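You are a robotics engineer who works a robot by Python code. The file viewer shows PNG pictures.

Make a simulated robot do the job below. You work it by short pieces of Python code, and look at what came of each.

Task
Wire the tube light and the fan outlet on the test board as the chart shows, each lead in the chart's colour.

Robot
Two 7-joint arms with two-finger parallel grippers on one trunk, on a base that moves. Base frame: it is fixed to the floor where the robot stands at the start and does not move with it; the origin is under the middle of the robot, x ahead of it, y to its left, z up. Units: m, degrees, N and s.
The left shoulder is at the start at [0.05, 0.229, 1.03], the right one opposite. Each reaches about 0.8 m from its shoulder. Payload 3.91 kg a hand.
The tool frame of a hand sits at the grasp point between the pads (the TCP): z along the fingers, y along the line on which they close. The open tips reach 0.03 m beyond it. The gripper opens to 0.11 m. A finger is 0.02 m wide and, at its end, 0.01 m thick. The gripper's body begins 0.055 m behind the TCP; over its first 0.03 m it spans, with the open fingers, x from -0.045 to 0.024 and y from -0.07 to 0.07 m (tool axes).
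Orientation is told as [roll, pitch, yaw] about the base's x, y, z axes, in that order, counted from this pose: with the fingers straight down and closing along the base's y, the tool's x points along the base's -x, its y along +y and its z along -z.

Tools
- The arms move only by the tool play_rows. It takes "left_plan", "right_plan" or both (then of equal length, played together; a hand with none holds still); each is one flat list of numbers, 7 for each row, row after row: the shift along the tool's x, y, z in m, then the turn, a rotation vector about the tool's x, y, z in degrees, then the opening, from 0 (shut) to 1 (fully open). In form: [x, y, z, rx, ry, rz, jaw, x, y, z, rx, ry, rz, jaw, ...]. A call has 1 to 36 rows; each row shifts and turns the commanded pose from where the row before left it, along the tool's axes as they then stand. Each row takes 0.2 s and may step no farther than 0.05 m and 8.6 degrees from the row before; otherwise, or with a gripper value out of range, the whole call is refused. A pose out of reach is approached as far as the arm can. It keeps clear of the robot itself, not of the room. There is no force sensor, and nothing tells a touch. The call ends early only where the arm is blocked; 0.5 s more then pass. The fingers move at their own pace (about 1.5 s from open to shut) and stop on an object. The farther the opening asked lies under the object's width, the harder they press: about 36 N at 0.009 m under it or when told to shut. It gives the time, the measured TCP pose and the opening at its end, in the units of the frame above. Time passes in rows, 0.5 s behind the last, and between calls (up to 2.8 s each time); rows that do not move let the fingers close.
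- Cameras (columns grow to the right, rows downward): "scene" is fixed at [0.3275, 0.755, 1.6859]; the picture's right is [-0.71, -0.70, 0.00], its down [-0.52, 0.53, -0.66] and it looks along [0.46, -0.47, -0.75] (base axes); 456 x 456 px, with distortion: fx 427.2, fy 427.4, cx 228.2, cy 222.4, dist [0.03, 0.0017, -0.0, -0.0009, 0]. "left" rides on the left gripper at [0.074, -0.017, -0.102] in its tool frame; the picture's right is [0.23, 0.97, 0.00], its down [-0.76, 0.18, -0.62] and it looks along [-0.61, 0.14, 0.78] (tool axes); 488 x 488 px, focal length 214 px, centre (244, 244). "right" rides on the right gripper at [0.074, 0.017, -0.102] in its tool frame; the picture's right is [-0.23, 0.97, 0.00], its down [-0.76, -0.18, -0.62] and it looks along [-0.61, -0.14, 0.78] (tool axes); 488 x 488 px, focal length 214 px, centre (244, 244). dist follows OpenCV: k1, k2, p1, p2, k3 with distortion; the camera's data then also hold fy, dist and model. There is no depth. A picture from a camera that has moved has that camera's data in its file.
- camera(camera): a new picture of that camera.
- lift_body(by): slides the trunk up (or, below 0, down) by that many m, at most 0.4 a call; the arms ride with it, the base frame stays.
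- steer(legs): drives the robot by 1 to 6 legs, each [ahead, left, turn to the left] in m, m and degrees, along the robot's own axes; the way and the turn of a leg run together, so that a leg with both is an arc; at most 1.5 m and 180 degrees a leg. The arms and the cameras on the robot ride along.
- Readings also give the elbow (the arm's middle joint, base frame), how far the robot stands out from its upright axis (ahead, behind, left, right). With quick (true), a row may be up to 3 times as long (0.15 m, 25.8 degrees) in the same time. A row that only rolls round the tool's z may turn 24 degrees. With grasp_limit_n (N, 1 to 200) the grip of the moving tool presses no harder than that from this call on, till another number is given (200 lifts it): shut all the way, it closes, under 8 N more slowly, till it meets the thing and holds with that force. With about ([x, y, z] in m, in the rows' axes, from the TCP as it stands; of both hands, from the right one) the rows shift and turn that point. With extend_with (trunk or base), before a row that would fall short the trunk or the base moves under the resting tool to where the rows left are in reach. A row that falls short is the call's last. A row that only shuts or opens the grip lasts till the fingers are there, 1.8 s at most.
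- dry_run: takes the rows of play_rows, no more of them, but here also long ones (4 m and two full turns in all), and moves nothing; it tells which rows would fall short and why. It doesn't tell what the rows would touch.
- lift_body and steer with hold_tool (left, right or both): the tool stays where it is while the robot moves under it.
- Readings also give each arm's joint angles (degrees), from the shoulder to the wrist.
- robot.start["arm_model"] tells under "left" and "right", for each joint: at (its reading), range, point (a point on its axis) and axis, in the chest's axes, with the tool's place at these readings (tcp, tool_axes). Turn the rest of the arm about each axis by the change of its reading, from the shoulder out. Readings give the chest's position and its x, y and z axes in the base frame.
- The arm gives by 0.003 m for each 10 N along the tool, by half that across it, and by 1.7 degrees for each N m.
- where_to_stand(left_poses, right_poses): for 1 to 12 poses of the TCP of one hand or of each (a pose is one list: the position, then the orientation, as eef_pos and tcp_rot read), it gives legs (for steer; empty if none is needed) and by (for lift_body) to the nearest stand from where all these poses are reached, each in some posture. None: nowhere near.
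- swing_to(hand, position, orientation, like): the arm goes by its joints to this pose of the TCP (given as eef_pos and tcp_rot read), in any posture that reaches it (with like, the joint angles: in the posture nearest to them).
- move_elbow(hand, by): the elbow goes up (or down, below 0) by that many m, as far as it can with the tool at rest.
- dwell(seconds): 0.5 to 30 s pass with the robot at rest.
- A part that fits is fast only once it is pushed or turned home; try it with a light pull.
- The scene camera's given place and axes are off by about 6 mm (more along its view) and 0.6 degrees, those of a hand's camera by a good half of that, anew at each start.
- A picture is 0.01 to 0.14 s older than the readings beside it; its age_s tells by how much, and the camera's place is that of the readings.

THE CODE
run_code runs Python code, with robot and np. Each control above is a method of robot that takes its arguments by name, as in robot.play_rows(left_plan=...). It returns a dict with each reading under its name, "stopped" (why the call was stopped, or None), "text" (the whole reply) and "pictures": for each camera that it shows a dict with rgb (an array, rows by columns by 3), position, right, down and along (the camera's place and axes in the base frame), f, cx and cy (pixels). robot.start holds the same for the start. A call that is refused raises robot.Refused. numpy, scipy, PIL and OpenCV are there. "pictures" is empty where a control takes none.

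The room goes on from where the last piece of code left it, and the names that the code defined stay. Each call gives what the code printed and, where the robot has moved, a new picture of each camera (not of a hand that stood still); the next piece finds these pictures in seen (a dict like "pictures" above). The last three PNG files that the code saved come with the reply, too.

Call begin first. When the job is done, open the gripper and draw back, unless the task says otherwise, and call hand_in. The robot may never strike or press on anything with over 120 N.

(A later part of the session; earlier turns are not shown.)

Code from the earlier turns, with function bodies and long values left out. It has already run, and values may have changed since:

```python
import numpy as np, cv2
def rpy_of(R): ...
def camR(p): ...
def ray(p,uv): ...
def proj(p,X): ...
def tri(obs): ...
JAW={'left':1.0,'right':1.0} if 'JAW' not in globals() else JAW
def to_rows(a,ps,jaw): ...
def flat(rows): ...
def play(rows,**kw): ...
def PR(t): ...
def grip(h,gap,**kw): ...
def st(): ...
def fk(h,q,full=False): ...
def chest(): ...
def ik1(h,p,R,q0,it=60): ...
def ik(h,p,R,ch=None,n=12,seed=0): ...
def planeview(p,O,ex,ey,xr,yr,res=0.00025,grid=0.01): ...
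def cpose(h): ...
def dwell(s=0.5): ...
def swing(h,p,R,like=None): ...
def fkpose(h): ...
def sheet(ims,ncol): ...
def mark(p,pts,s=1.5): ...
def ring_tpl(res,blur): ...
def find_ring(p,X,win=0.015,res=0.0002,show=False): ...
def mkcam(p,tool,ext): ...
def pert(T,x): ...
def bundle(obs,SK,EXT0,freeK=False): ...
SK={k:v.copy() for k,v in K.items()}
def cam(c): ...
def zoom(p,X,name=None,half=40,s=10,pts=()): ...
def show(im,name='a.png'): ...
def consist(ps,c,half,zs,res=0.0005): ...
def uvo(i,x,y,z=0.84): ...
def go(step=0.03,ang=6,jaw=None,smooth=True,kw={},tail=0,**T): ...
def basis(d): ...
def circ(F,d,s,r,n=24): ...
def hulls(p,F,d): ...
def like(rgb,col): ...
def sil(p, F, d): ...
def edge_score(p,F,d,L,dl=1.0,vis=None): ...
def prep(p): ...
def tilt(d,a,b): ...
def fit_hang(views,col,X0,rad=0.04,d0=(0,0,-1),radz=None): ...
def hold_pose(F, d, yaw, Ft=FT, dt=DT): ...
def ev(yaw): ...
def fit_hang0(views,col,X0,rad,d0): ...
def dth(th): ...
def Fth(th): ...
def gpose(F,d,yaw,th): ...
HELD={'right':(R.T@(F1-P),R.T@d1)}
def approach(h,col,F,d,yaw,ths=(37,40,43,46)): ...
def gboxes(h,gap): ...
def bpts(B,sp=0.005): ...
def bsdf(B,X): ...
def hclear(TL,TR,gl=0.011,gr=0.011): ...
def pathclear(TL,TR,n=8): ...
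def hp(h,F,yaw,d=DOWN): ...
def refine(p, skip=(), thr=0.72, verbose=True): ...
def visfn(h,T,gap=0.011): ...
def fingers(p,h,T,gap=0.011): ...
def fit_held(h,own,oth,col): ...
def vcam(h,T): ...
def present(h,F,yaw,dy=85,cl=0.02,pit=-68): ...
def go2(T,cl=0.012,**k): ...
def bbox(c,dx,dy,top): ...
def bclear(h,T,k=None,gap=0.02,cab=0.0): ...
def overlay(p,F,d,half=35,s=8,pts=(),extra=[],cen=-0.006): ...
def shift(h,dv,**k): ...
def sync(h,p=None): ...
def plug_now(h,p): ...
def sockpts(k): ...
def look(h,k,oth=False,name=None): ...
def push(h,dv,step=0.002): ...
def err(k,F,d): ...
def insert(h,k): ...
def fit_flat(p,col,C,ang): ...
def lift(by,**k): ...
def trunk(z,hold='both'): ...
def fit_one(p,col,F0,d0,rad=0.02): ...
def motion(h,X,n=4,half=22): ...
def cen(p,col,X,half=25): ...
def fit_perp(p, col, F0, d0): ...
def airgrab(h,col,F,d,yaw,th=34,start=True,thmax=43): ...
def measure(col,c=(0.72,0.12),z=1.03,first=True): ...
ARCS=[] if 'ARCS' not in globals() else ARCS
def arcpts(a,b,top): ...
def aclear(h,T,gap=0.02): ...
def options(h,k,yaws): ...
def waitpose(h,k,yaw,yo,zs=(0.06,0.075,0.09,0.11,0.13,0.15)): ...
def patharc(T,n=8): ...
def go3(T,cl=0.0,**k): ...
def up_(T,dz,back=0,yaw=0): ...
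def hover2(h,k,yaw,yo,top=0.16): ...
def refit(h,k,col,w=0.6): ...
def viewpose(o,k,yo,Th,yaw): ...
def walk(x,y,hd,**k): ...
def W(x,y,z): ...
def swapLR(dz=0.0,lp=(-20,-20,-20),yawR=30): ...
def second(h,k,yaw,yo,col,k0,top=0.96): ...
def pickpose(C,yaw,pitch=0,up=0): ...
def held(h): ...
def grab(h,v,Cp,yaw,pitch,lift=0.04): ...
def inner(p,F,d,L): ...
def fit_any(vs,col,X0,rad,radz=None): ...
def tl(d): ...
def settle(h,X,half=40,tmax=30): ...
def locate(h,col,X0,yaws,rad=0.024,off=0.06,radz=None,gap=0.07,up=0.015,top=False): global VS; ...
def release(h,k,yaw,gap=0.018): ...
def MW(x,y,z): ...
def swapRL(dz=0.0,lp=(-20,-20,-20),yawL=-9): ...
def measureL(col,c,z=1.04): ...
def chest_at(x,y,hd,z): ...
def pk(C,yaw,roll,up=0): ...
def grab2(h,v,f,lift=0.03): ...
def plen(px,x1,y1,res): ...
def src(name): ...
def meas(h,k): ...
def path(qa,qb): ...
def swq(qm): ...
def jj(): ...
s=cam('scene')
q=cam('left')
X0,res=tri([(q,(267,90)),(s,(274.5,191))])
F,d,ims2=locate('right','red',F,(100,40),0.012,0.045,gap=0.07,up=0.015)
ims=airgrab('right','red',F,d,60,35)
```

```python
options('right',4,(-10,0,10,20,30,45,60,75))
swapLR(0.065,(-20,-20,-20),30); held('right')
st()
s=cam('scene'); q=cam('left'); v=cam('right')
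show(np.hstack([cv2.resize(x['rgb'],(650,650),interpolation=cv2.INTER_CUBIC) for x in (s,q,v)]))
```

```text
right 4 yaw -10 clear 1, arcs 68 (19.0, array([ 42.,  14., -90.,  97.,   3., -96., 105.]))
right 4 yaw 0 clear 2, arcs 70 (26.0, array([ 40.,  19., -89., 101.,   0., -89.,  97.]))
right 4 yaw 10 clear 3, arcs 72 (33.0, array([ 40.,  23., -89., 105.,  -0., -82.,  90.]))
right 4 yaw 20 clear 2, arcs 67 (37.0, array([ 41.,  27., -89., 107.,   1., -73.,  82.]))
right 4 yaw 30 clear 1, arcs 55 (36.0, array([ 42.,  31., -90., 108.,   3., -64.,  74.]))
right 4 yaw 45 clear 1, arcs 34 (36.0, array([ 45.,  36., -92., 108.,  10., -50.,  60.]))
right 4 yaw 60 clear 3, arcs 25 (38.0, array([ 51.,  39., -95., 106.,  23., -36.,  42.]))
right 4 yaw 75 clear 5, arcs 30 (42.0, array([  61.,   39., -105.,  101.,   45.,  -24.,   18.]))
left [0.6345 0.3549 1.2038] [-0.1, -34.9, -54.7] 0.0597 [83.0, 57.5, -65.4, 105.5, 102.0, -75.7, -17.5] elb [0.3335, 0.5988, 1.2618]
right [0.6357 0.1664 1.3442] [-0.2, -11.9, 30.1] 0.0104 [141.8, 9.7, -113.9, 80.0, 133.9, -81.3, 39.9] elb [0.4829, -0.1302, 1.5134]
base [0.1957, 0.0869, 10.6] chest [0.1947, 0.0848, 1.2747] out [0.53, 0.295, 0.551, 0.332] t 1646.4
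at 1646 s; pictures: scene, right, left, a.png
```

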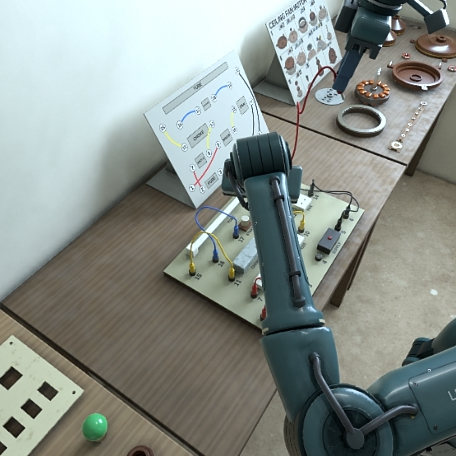

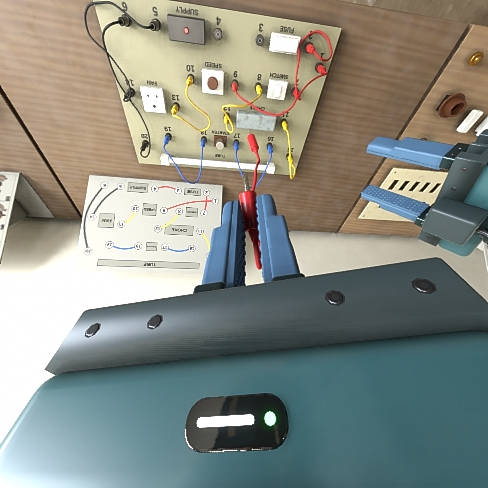

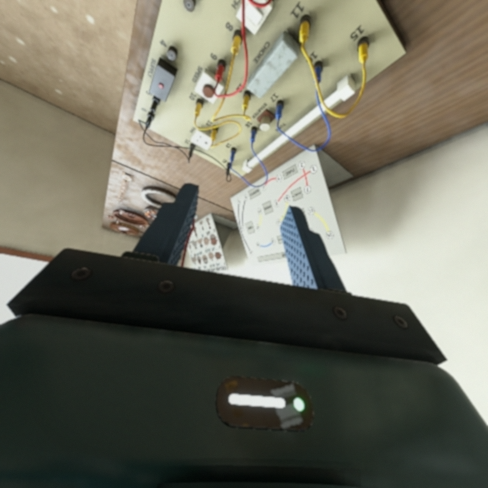

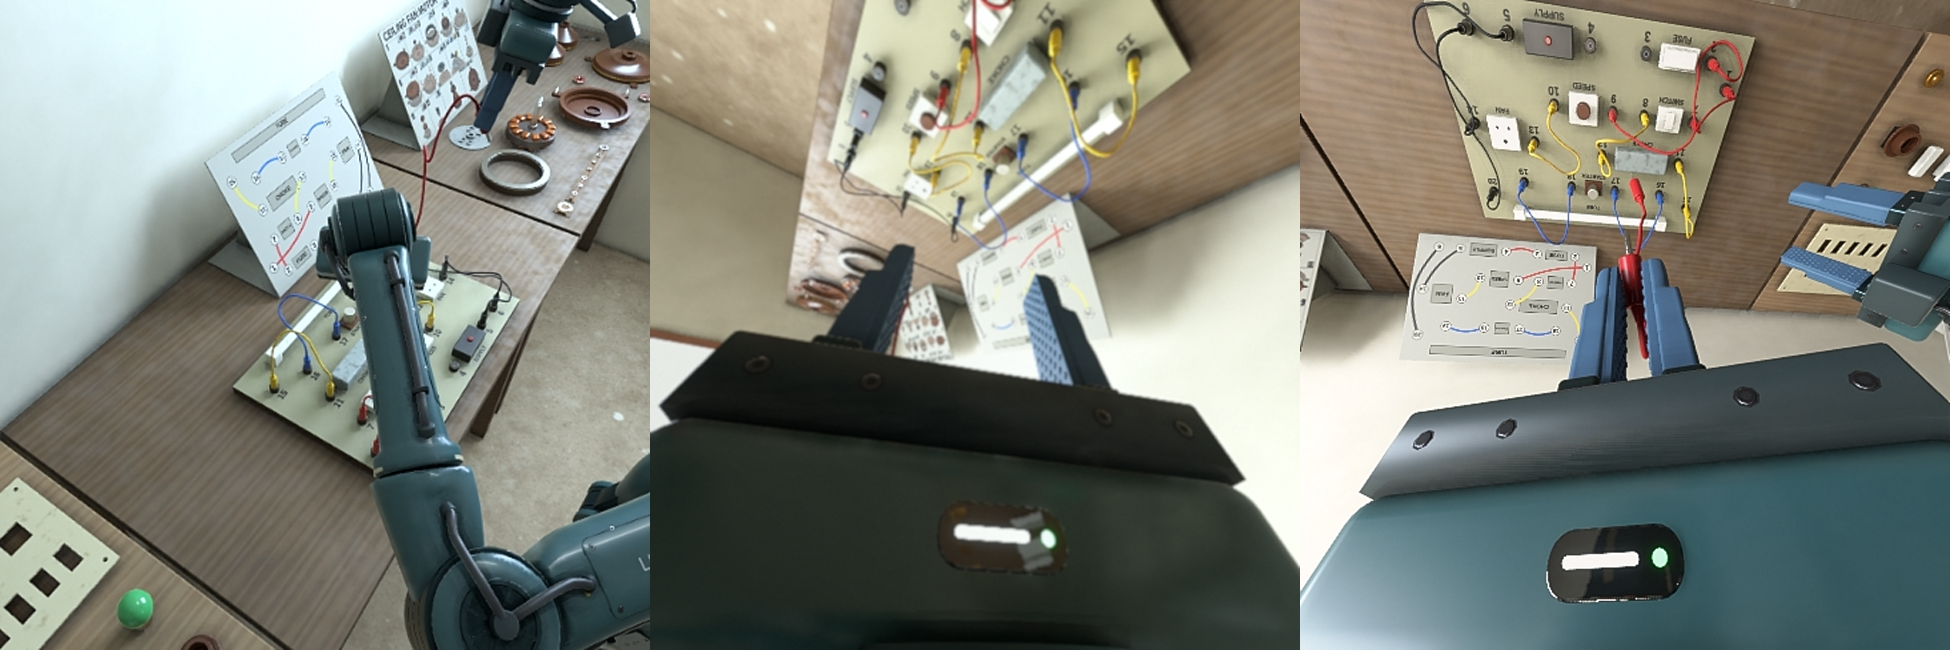

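```python
o,dd=ray(v,(251.5,135)); X0=o+dd*(1.06-o[2])/dd[2]; print(X0)
F,d,ims=locate('left','red',X0,(-85,-35),0.025,0.09,radz=0.035,gap=0.09,up=0.02)
show(np.hstack(ims))
```

```text
[0.6926 0.2056 1.06  ]
  still after 1.8 s (6)
  still after 1.8 s (4)
hang [0.6803 0.1969 1.1023] [-0.1515 -0.225  -0.9625] (0.55, 27.9) tilt 16 toward -124
at 1654 s; pictures: scene, left, a.png
```

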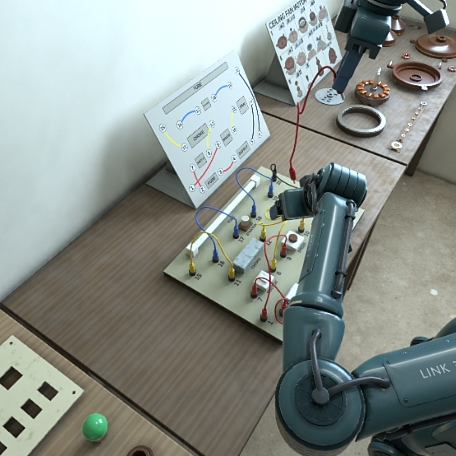

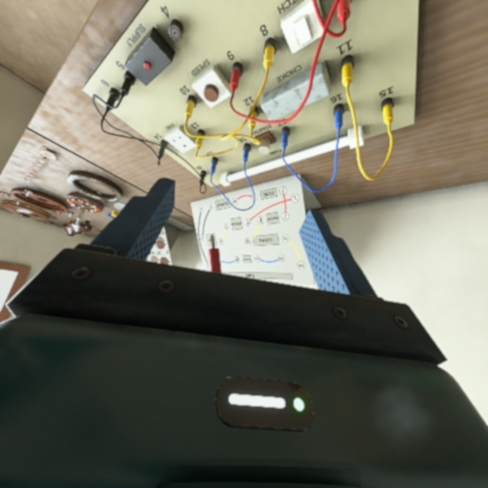

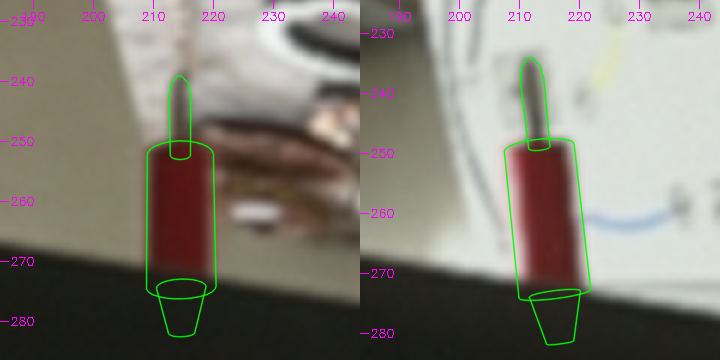

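```python
F,d,ims=locate('left','red',F,(-30,-85),0.012,0.05,gap=0.07,up=0.015)
show(np.hstack(ims),'b.png')
T=gpose(F,d,-62,33); print(T[0],rpy_of(T[1]),ik('left',*T,n=1),hclear(T,cpose('right')))
ims=airgrab('left','red',F,d,-62,33); show(np.hstack(ims)); print(HELD)
```

```text
still after 1.8 s (4)
  still after 1.8 s (11)
hang [0.6813 0.196  1.1021] [-0.1481 -0.2242 -0.9632] (0.64, 36.7) tilt 16 toward -123
[0.6815 0.2125 1.1343] [-17.8294 -38.9926 -50.5592] [(45.0, array([ 73.,  34., -65.,  92., 100., -70., -15.]), array([0.428, 0.52 , 1.199]))] 0.0863208798155584
th 33 in-hand off [-0.6 -1.  -0.9] moved [-0.2  0.4 -0.7] elev 26 27.4
gap 0.0103 [ 0.0099 -0.0006  0.0337] 33.0
{'right': (array([0.0103, 0.0007, 0.0336]), array([0.6536, 0.    , 0.7568])), 'left': (array([ 0.0099, -0.0006,  0.0337]), array([0.5445, 0.    , 0.8388]))}
at 1666 s; pictures: scene, left, b.png, a.png
```

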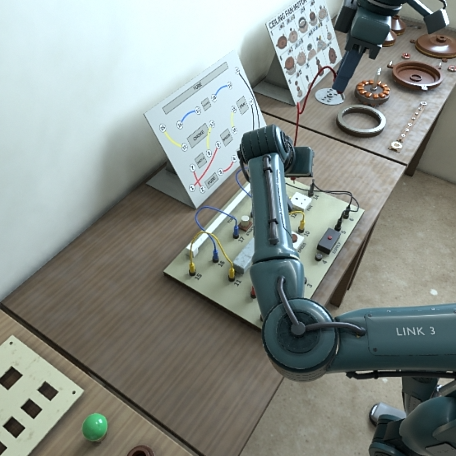

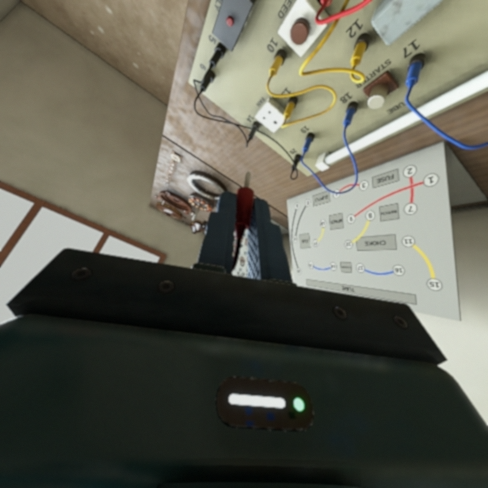

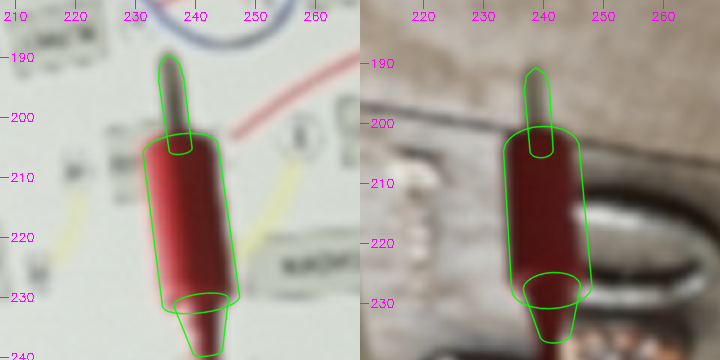

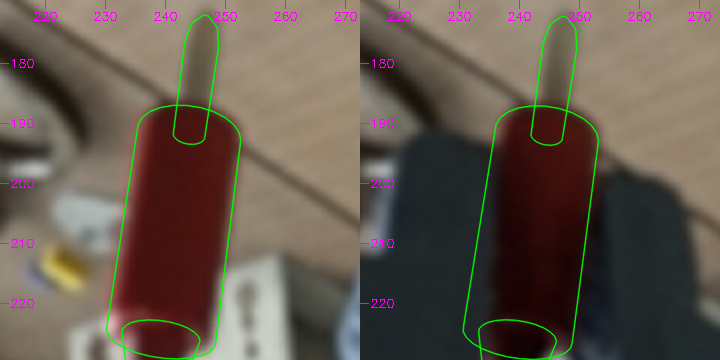

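```python
ims=measure('red',W(0.70,0.14,0),1.07); held('left'); held('right'); show(np.hstack(ims))
options('right',4,(0,10,20,30,45,60,75,90))
options('left',3,(-75,-60,-45,-30,-15,0,10,20))
```

```text
held left [ 0.0108 -0.001   0.0344] th 33.4 change [ 0.86 -0.37  0.73  0.23] score 31.4
held right [0.0086 0.0005 0.0378] th 38.8 change [-1.69 -0.18  4.19 -1.  ] score 28.9
right 4 yaw 0 clear 3, arcs 72 (25.0, array([ 43.,  19., -90., 103.,   4., -90.,  98.]))
right 4 yaw 10 clear 3, arcs 74 (32.0, array([ 42.,  24., -90., 106.,   3., -83.,  90.]))
right 4 yaw 20 clear 2, arcs 70 (35.0, array([ 42.,  28., -90., 109.,   4., -75.,  82.]))
right 4 yaw 30 clear 1, arcs 57 (34.0, array([ 44.,  32., -90., 110.,   7., -66.,  73.]))
right 4 yaw 45 clear 1, arcs 37 (34.0, array([ 46.,  37., -92., 110.,  14., -52.,  59.]))
right 4 yaw 60 clear 2, arcs 27 (37.0, array([ 51.,  40., -95., 107.,  27., -39.,  40.]))
right 4 yaw 75 clear 4, arcs 32 (41.0, array([  60.,   40., -102.,  103.,   49.,  -28.,   14.]))
right 4 yaw 90 clear 7, arcs 24 (4.0, array([  90.,   24., -143.,   96.,   34.,    2.,   45.]))
left 3 yaw -75 clear 11, arcs -5 (50.0, array([ 49.,  37., -81.,  94.,  76., -48., -36.]))
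left 3 yaw -60 clear 7, arcs 5 (44.0, array([ 47.,  38., -82., 100.,  59., -44., -10.]))
left 3 yaw -45 clear 4, arcs 4 (39.0, array([ 45.,  38., -82., 105.,  41., -47.,  17.]))
left 3 yaw -30 clear 2, arcs 13 (37.0, array([ 43.,  36., -83., 107.,  27., -54.,  40.]))
left 3 yaw -15 clear 1, arcs 29 (36.0, array([ 41.,  33., -83., 108.,  17., -64.,  58.]))
left 3 yaw 0 clear 0, arcs 41 (37.0, array([ 41.,  28., -84., 107.,  11., -75.,  73.]))
left 3 yaw 10 clear 1, arcs 49 (33.0, array([ 40.,  24., -84., 105.,  10., -82.,  83.]))
left 3 yaw 20 clear 0, arcs 59 (27.0, array([ 41.,  21., -84., 103.,   9., -88.,  91.]))
at 1677 s; pictures: scene, right, left, a.png
```

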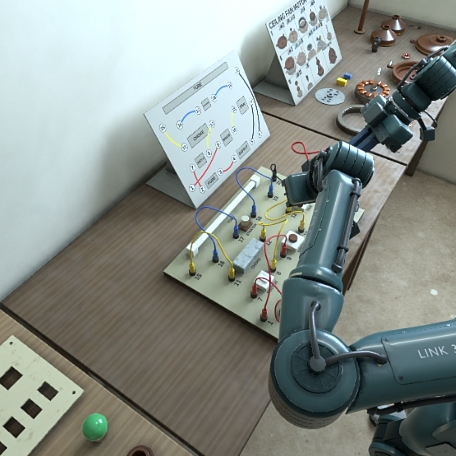

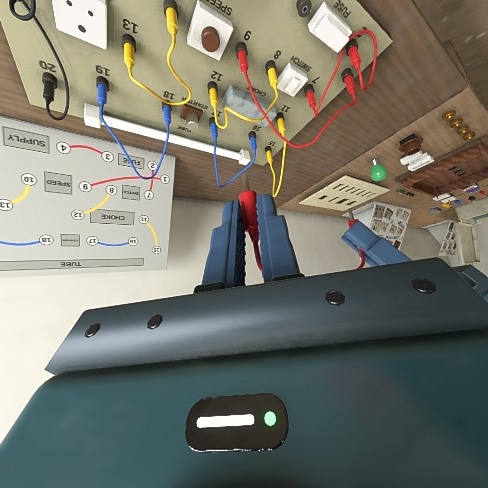

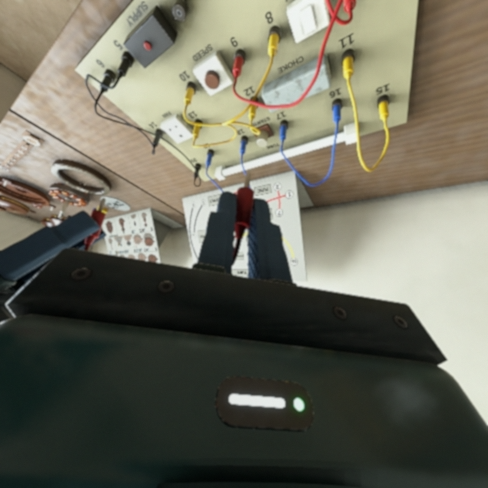

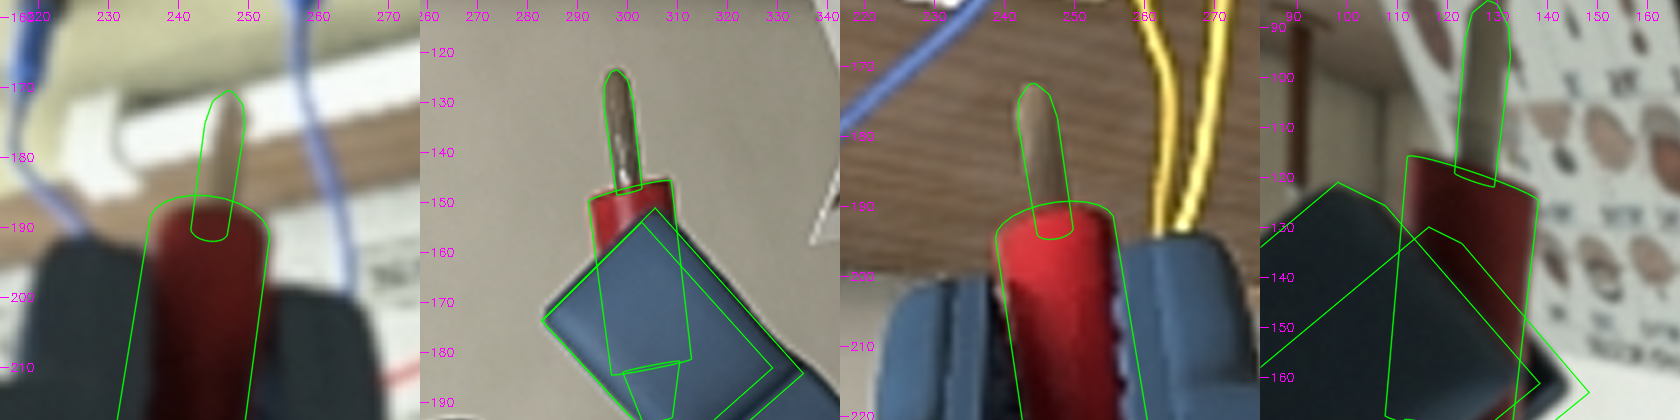

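```python
a,b=HELD['left']; a=a.copy(); a[1]=-0.0005; a[0]-=0.0003; HELD['left']=(a,b)
Th=hp('right',SK[4]+[0,0,0.025],14)
for Fw in ([0.605,0.255,0.93],[0.61,0.27,0.95],[0.60,0.26,0.96]):
  for yo in (-35,-50):
    To=hp('left',Fw,yo); print(Fw,yo,round(hclear(To,Th),3),round(hclear(To,hp('right',SK[4],14),0.02,0.02),3),round(hclear(To,up_(Th,0.06,0.04,14)),3),round(aclear('left',To),3))
```

```text
[0.605, 0.255, 0.93] -35 0.057 0.061 0.042 0.016
[0.605, 0.255, 0.93] -50 0.061 0.06 0.053 0.017
[0.61, 0.27, 0.95] -35 0.08 0.082 0.064 0.015
[0.61, 0.27, 0.95] -50 0.077 0.082 0.075 0.012
[0.6, 0.26, 0.96] -35 0.069 0.074 0.057 0.03
[0.6, 0.26, 0.96] -50 0.067 0.075 0.067 0.028
at 1677 s; pictures: none, as the robot has not moved
```

```python
To=hp('left',[0.598,0.255,0.955],-40)
go3({'right':up_(Th,0.15,0.01,14),'left':up_(To,0.08,0.0,-40)},step=0.02)
go3({'right':up_(Th,0.025),'left':up_(To,0.02)},step=0.02); go3({'right':Th,'left':To},step=0.012)
ims=refit('right',4,'red'); show(np.hstack(ims)); print(HELD)
```

```text
held right [0.0083 0.0006 0.0376] th 39.6 change [-0.33 -0.12 -0.15  0.38] score 24.4
  tip change mm [-0.17  0.07 -0.28] [3, 4] [3]
{'right': (array([0.0085, 0.0006, 0.0376]), array([0.6268, 0.    , 0.7792])), 'left': (array([ 0.0105, -0.0005,  0.0344]), array([0.5511, 0.    , 0.8345]))}
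at 1682 s; pictures: scene, right, left, a.png
```

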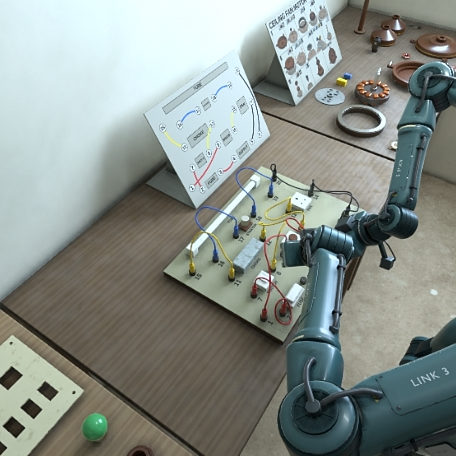

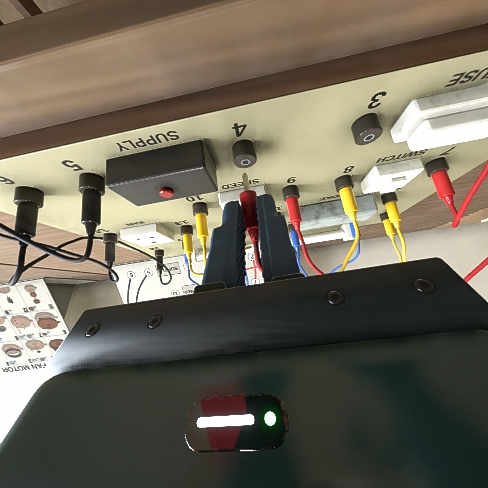

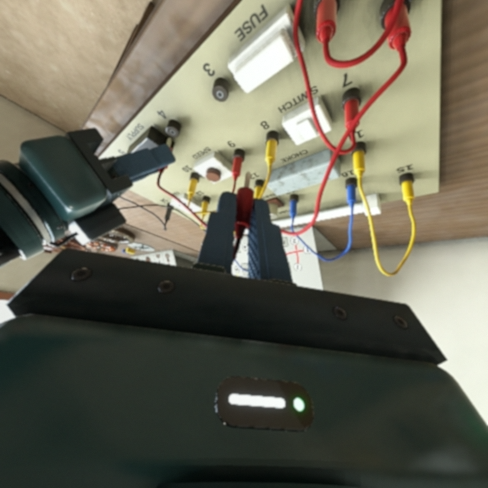

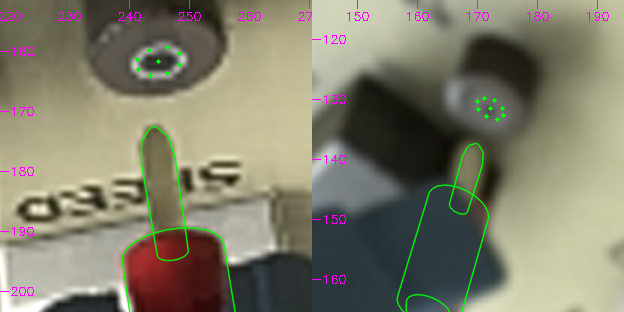

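```python
ims=insert('right',4); show(np.hstack(ims))
```

```text
align [-0.95 -0.36  3.53] [3, 4]
  align [-0.02  0.27  2.52] [3, 4]
  enter [-0.87  0.51 -4.47] give -0.5
  mid [ -0.08   0.05 -10.33] give 1.6
  seat height -0.2 give 4.7
  pull: height -0.12 give -1.0 gap 0.0104
at 1692 s; pictures: scene, right, a.png
```

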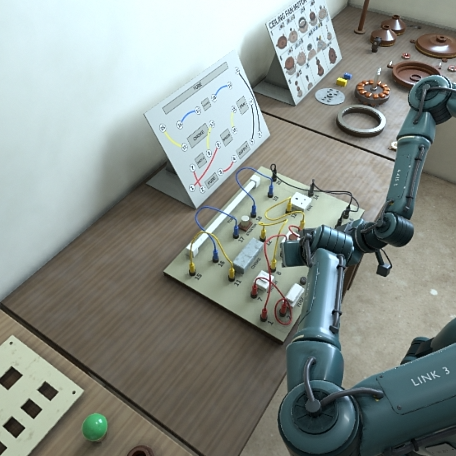

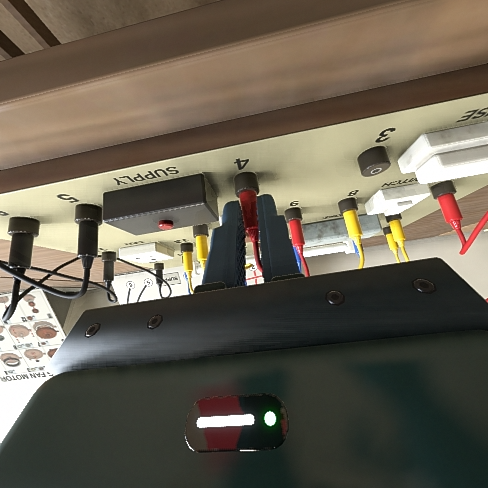

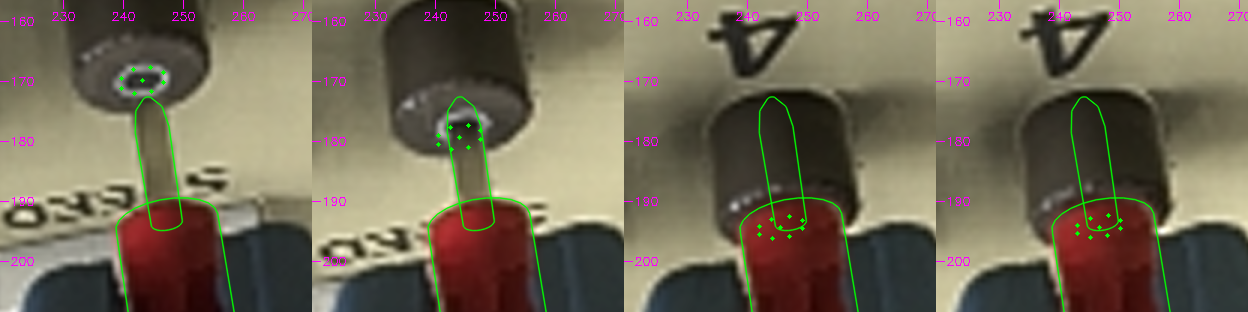

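```python
release('right',4,14,gap=0.017)
shift('right',[-0.035,-0.035,0.04],step=0.02)
Th=hp('left',SK[3]+[0,0,0.025],-18)
ARCS.append((3,4,0.96)); To=viewpose('right',3,62,hp('left',SK[3],-18),-18); ARCS.pop(); print(To[0],rpy_of(To[1]),ik('right',*To,n=1))
go3({'left':up_(Th,0.06),'right':To},step=0.012); held('left')
go3({'left':up_(Th,0.025)},step=0.008); dwell(0.5)
s=cam('scene'); q=cam('left'); v=cam('right')
show(np.hstack([zoom(q,SK[3]+[0,0,0.03],None,90,4),zoom(v,SK[3]+[0,0,0.03],None,90,4)]))
```

```text
[0.5887 0.092  0.9412] [  0. -40.  62.] [(22.0, array([ 63.,  47., -98., 122.,  32., -44.,  43.]), array([ 0.519, -0.306,  1.164]))]
at 1700 s; pictures: scene, right, left, a.png
```

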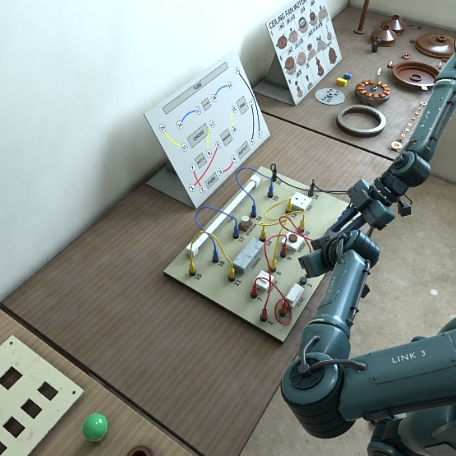

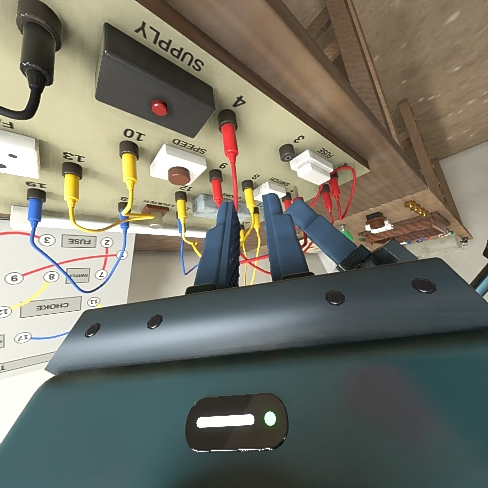

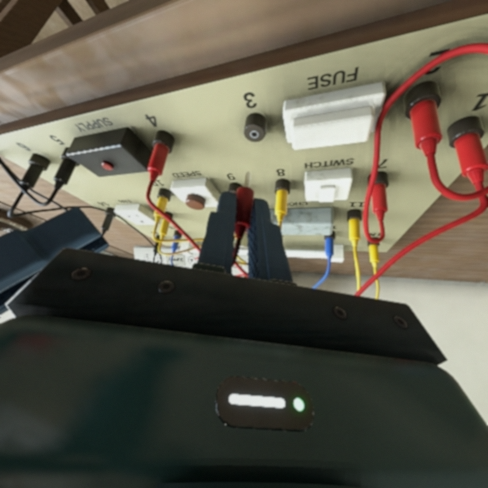

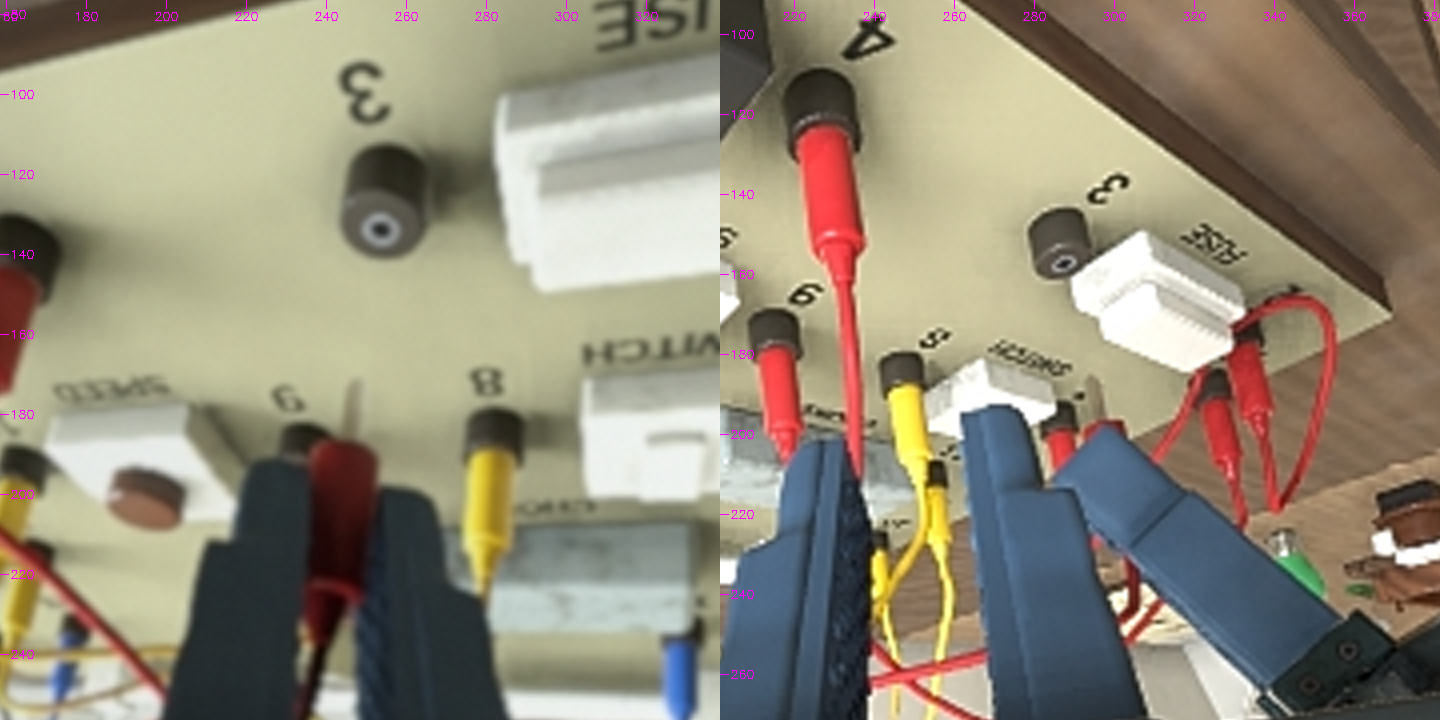

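```python
go3({'left':Th},step=0.008)
ims=refit('left',3,'red'); show(np.hstack(ims)); print(HELD)
```

```text
held left [ 0.0104 -0.001   0.033 ] th 34.0 change [-0.07 -0.43 -1.38  0.25] score 21.2
  tip change mm [ 0.04 -0.53 -1.46] [3] [3]
{'left': (array([ 0.0105, -0.0008,  0.0335]), array([0.5511, 0.    , 0.8345]))}
at 1702 s; pictures: scene, left, a.png
```

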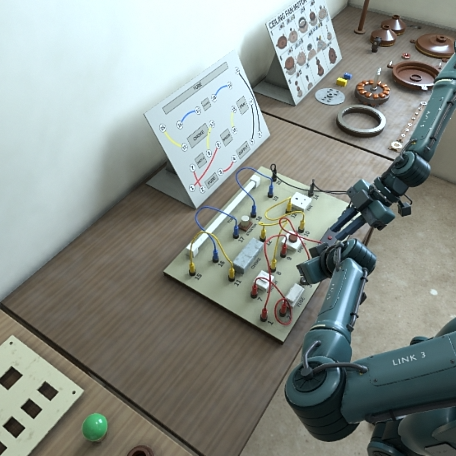

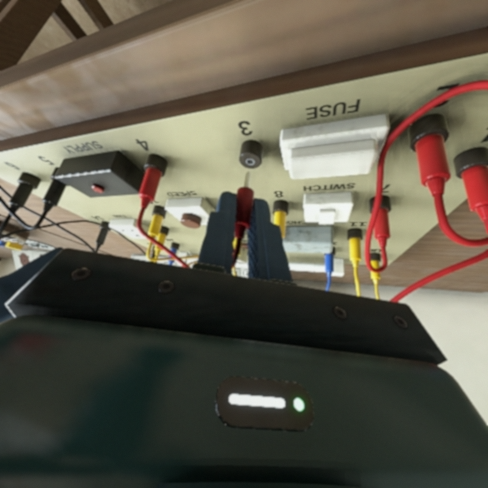

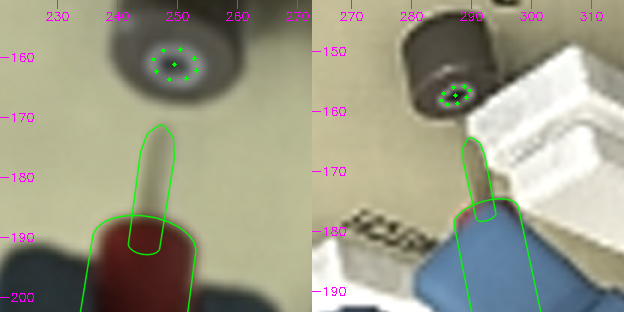

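```python
a,b=HELD['left']; a=a.copy(); a[1]=-0.0006; HELD['left']=(a,b)
ims=insert('left',3); v=cam('right'); show(np.hstack(ims+[zoom(v,SK[3],None,26,6)]))
```

```text
align [-0.5  -0.28  1.31] []
  enter [-0.55 -0.07 -3.22] give 0.8
  mid [-0.51 -0.22 -9.45] give 2.5
  seat height -0.62 give 4.4
  pull: height -0.58 give -1.2 gap 0.0103
at 1711 s; pictures: scene, left, a.png
```

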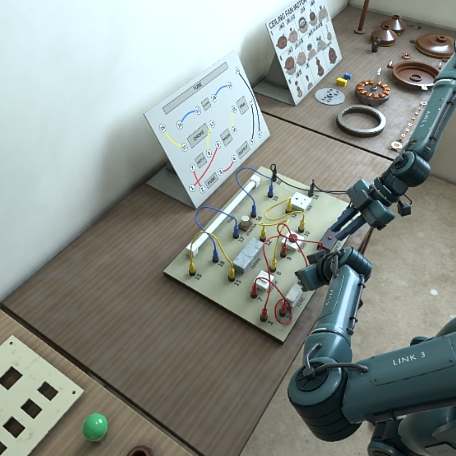

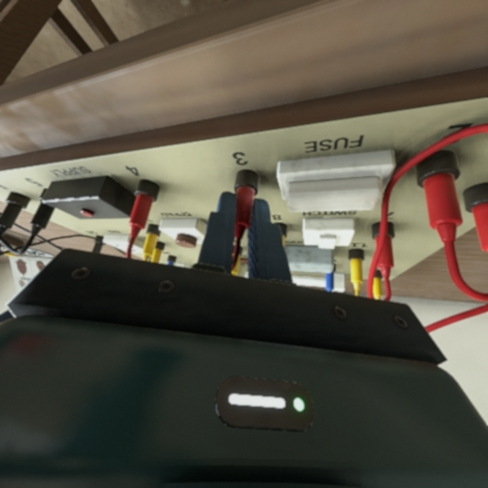

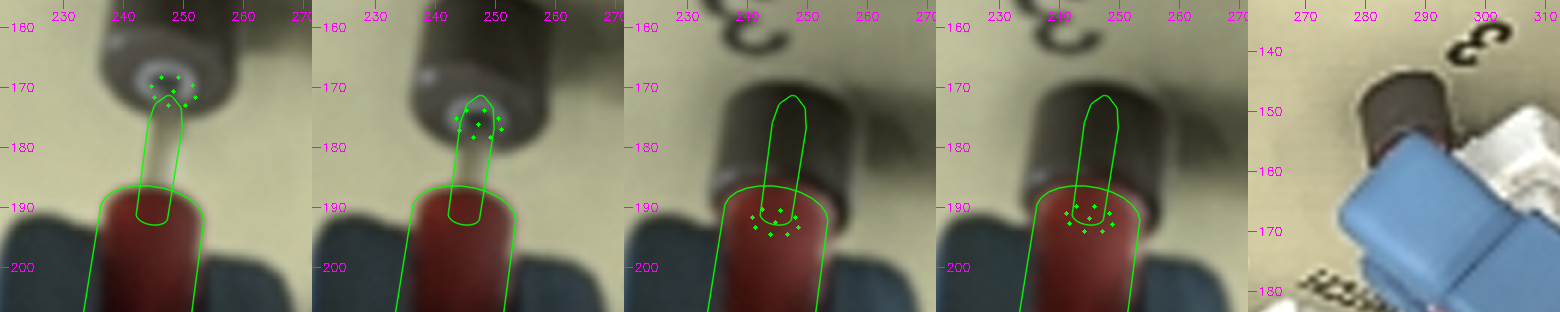

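```python
release('left',3,-18,gap=0.016)
dwell(0.5); v=cam('right'); q=cam('left')
show(np.hstack([zoom(v,SK[3]+[0,0,0.01],None,45,8),zoom(q,SK[3]+[0,0,0.01],None,45,8)]))
shift('left',[-0.01,0.03,0.12],step=0.025); shift('right',[-0.02,-0.04,0.13],step=0.025); ARCS.append((3,4,0.96)); st()
```

```text
left [0.5351 0.2551 1.0531] [0.2, -33.7, -17.8] 0.0162 [66.0, 49.9, -80.9, 140.8, 43.4, -79.2, 61.9] elb [0.3552, 0.5759, 1.1857]
right [0.5666 0.0522 1.0717] [-0.2, -39.6, 61.9] 0.0176 [109.0, 54.2, -124.6, 140.4, 49.3, -39.7, 53.0] elb [0.5143, -0.3355, 1.3259]
base [0.1957, 0.0869, 10.6] chest [0.195, 0.0857, 1.2716] out [0.396, 0.295, 0.516, 0.539] t 1718.7
at 1719 s; pictures: scene, right, left, a.png
```

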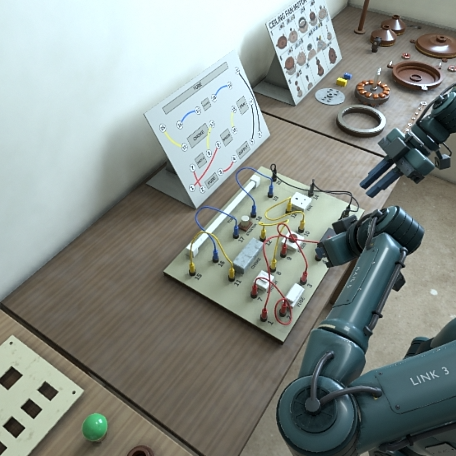

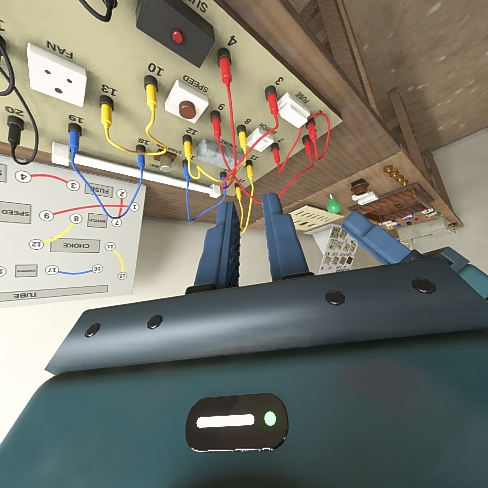

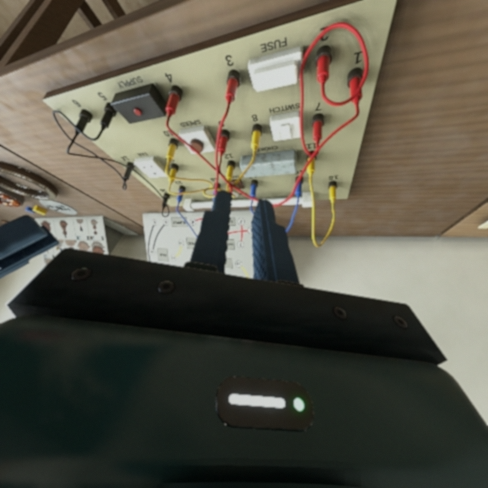

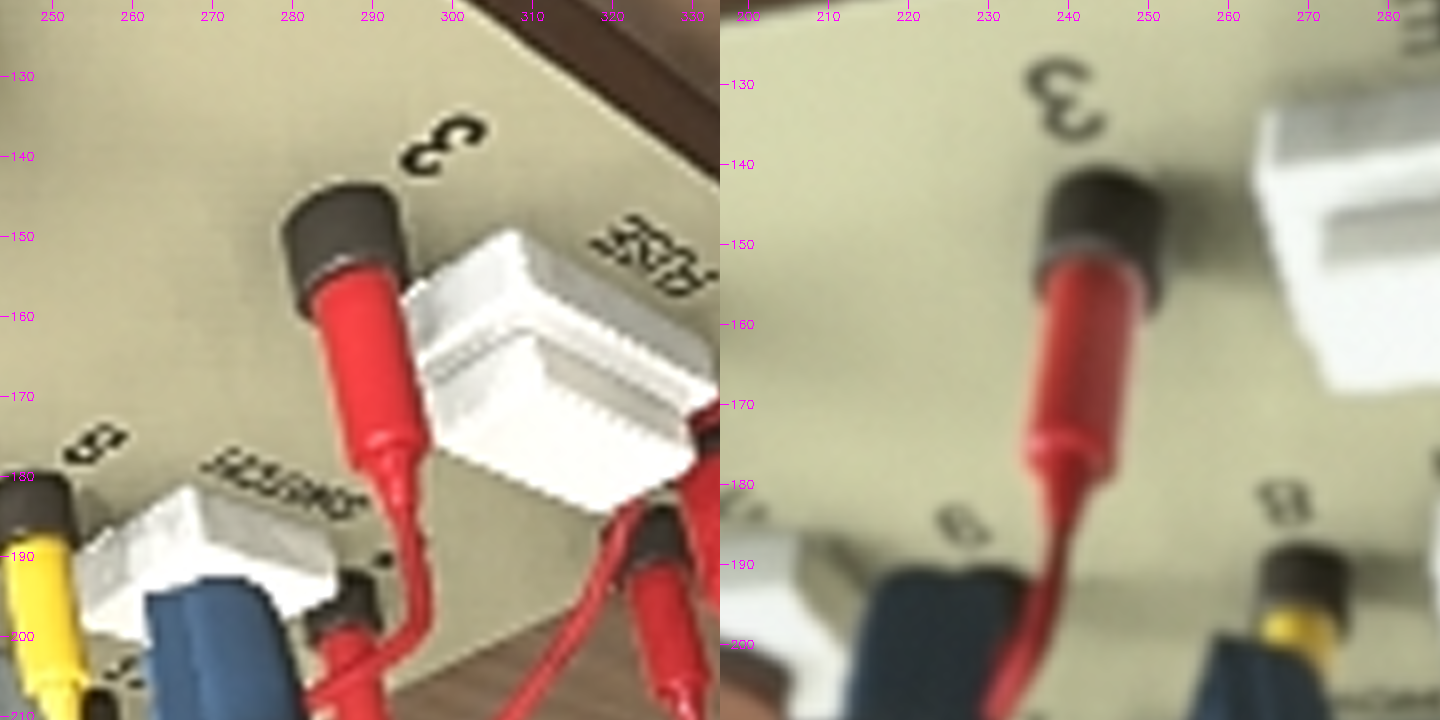

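```python
JAW['left']=1.0; JAW['right']=1.0
go3({'left':([0.52,0.50,1.15],[0,-25,-20]),'right':([0.58,0.03,1.10],[0,-35,30])},step=0.025)
VIEWS=[]
for P_,o_ in (([0.60,-0.02,1.05],[0,-35,15]),([0.74,0.00,1.06],[0,-35,25]),([0.73,0.14,1.07],[0,-35,30]),([0.71,0.27,1.07],[0,-35,40]),([0.59,0.26,1.06],[0,-32,45]),([0.59,0.13,1.07],[0,-32,25])):
    go3({'right':(P_,o_)},step=0.025); dwell(0.6); VIEWS.append(cam('right'))
tiles=[]
for k in range(1,21):
    c=[]
    for v in VIEWS:
        u=proj(v,SK[k]+[0,0,0.012]); dv=SK[k]-v['position']
        if 25<u[0]<463 and 25<u[1]<235: c.append((np.linalg.norm(dv)+0.35*max(0,-dv[2]/np.linalg.norm(dv)-0.72),v))
    c.sort(key=lambda t:t[0]); row=[]
    for _,v in (c*2)[:2]:
        u=proj(v,SK[k]+[0,0,0.006]); dep=(SK[k]-v['position'])@camR(v)[2]; sc=180/(0.075*214/dep)
        M=np.array([[-sc,0,90+sc*u[0]],[0,-sc,90+sc*u[1]]]); row.append(cv2.warpAffine(np.ascontiguousarray(v['rgb']),M,(180,180),flags=cv2.INTER_CUBIC))
    t=np.hstack(row); cv2.putText(t,str(k),(4,18),0,0.6,(255,0,255),2); tiles.append(t)
show(np.vstack([np.hstack(tiles[i:i+5]) for i in range(0,20,5)]))
```

```text
at 1734 s; pictures: scene, right, left, a.png
```

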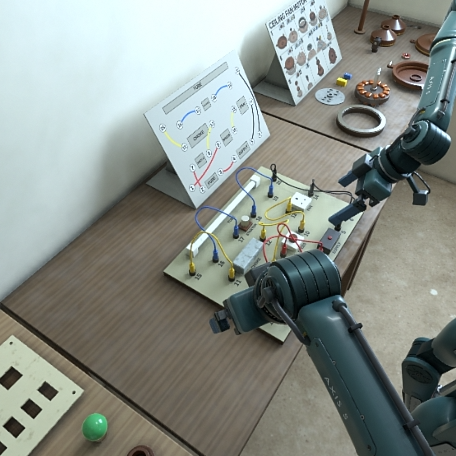

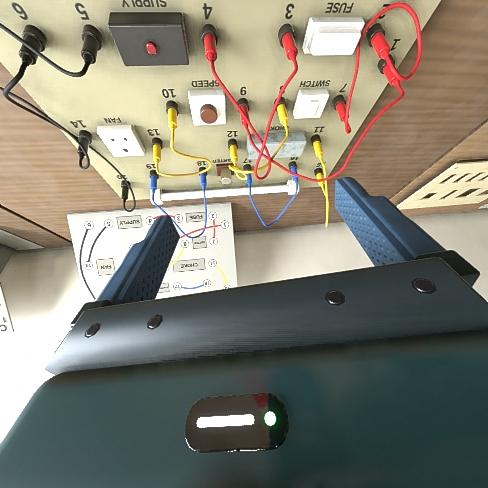

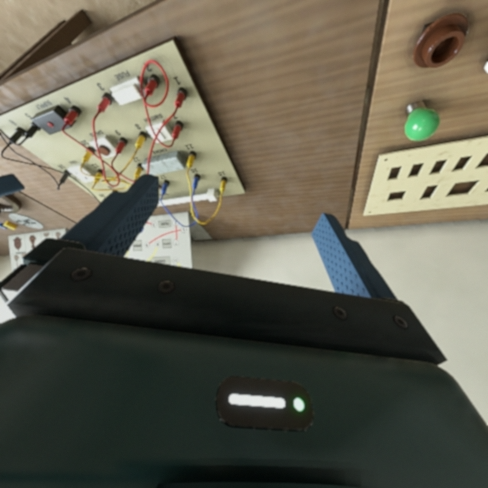

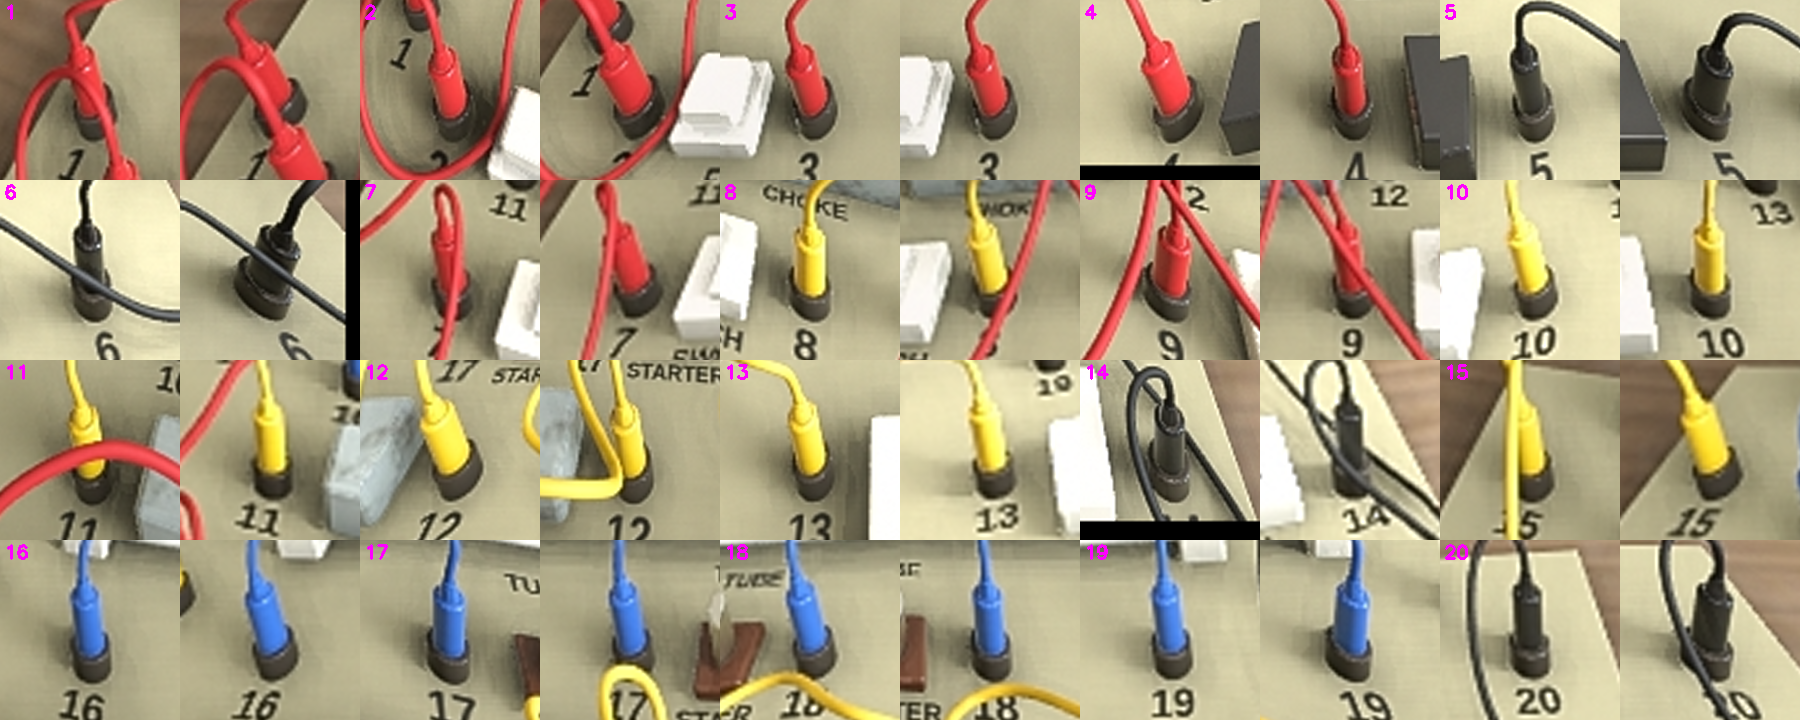

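```python
go3({'right':([0.76,0.10,1.12],[0,-52,22])},step=0.025); dwell(0.6); v=cam('right')
ch=cv2.resize(np.ascontiguousarray(v['rgb'][20:280,60:400][::-1,::-1]),None,fx=3,fy=3,interpolation=cv2.INTER_CUBIC); show(ch,'chart.png')
go3({'right':([0.66,0.10,1.22],[0,-15,22])},step=0.025); dwell(0.6); v=cam('right')
show(cv2.resize(np.ascontiguousarray(v['rgb'][0:260,60:440][::-1,::-1]),None,fx=3,fy=3,interpolation=cv2.INTER_CUBIC),'board.png')
go3({'right':(W(0.66,-0.10,1.18),[0,-25,40]),'left':(W(0.62,0.36,1.18),[0,-25,-20])},step=0.025)
walk(0.02,0.05,10.5); dwell(2); st()
show(cv2.resize(cam('scene')['rgb'],(1000,1000),interpolation=cv2.INTER_CUBIC),'end.png')
```

```text
base [0.0155, 0.0478, 10.4] edge distance 0.540 
left [0.3672 0.3482 1.1791] [0.2, -25.2, -19.7] 0.1099 [79.2, 69.7, -61.1, 130.6, 86.5, -85.1, 30.0] elb [0.0924, 0.5848, 1.2621]
right [ 0.4081 -0.1093  1.179 ] [-0.3, -25.0, 40.2] 0.1102 [125.2, 75.0, -108.6, 139.2, 93.2, -73.1, 35.2] elb [0.2455, -0.441, 1.3281]
base [0.015, 0.0478, 10.4] chest [0.017, 0.049, 1.2748] out [0.449, 0.295, 0.58, 0.586] t 1744.8
at 1745 s; pictures: scene, right, left, chart.png, board.png, end.png
```

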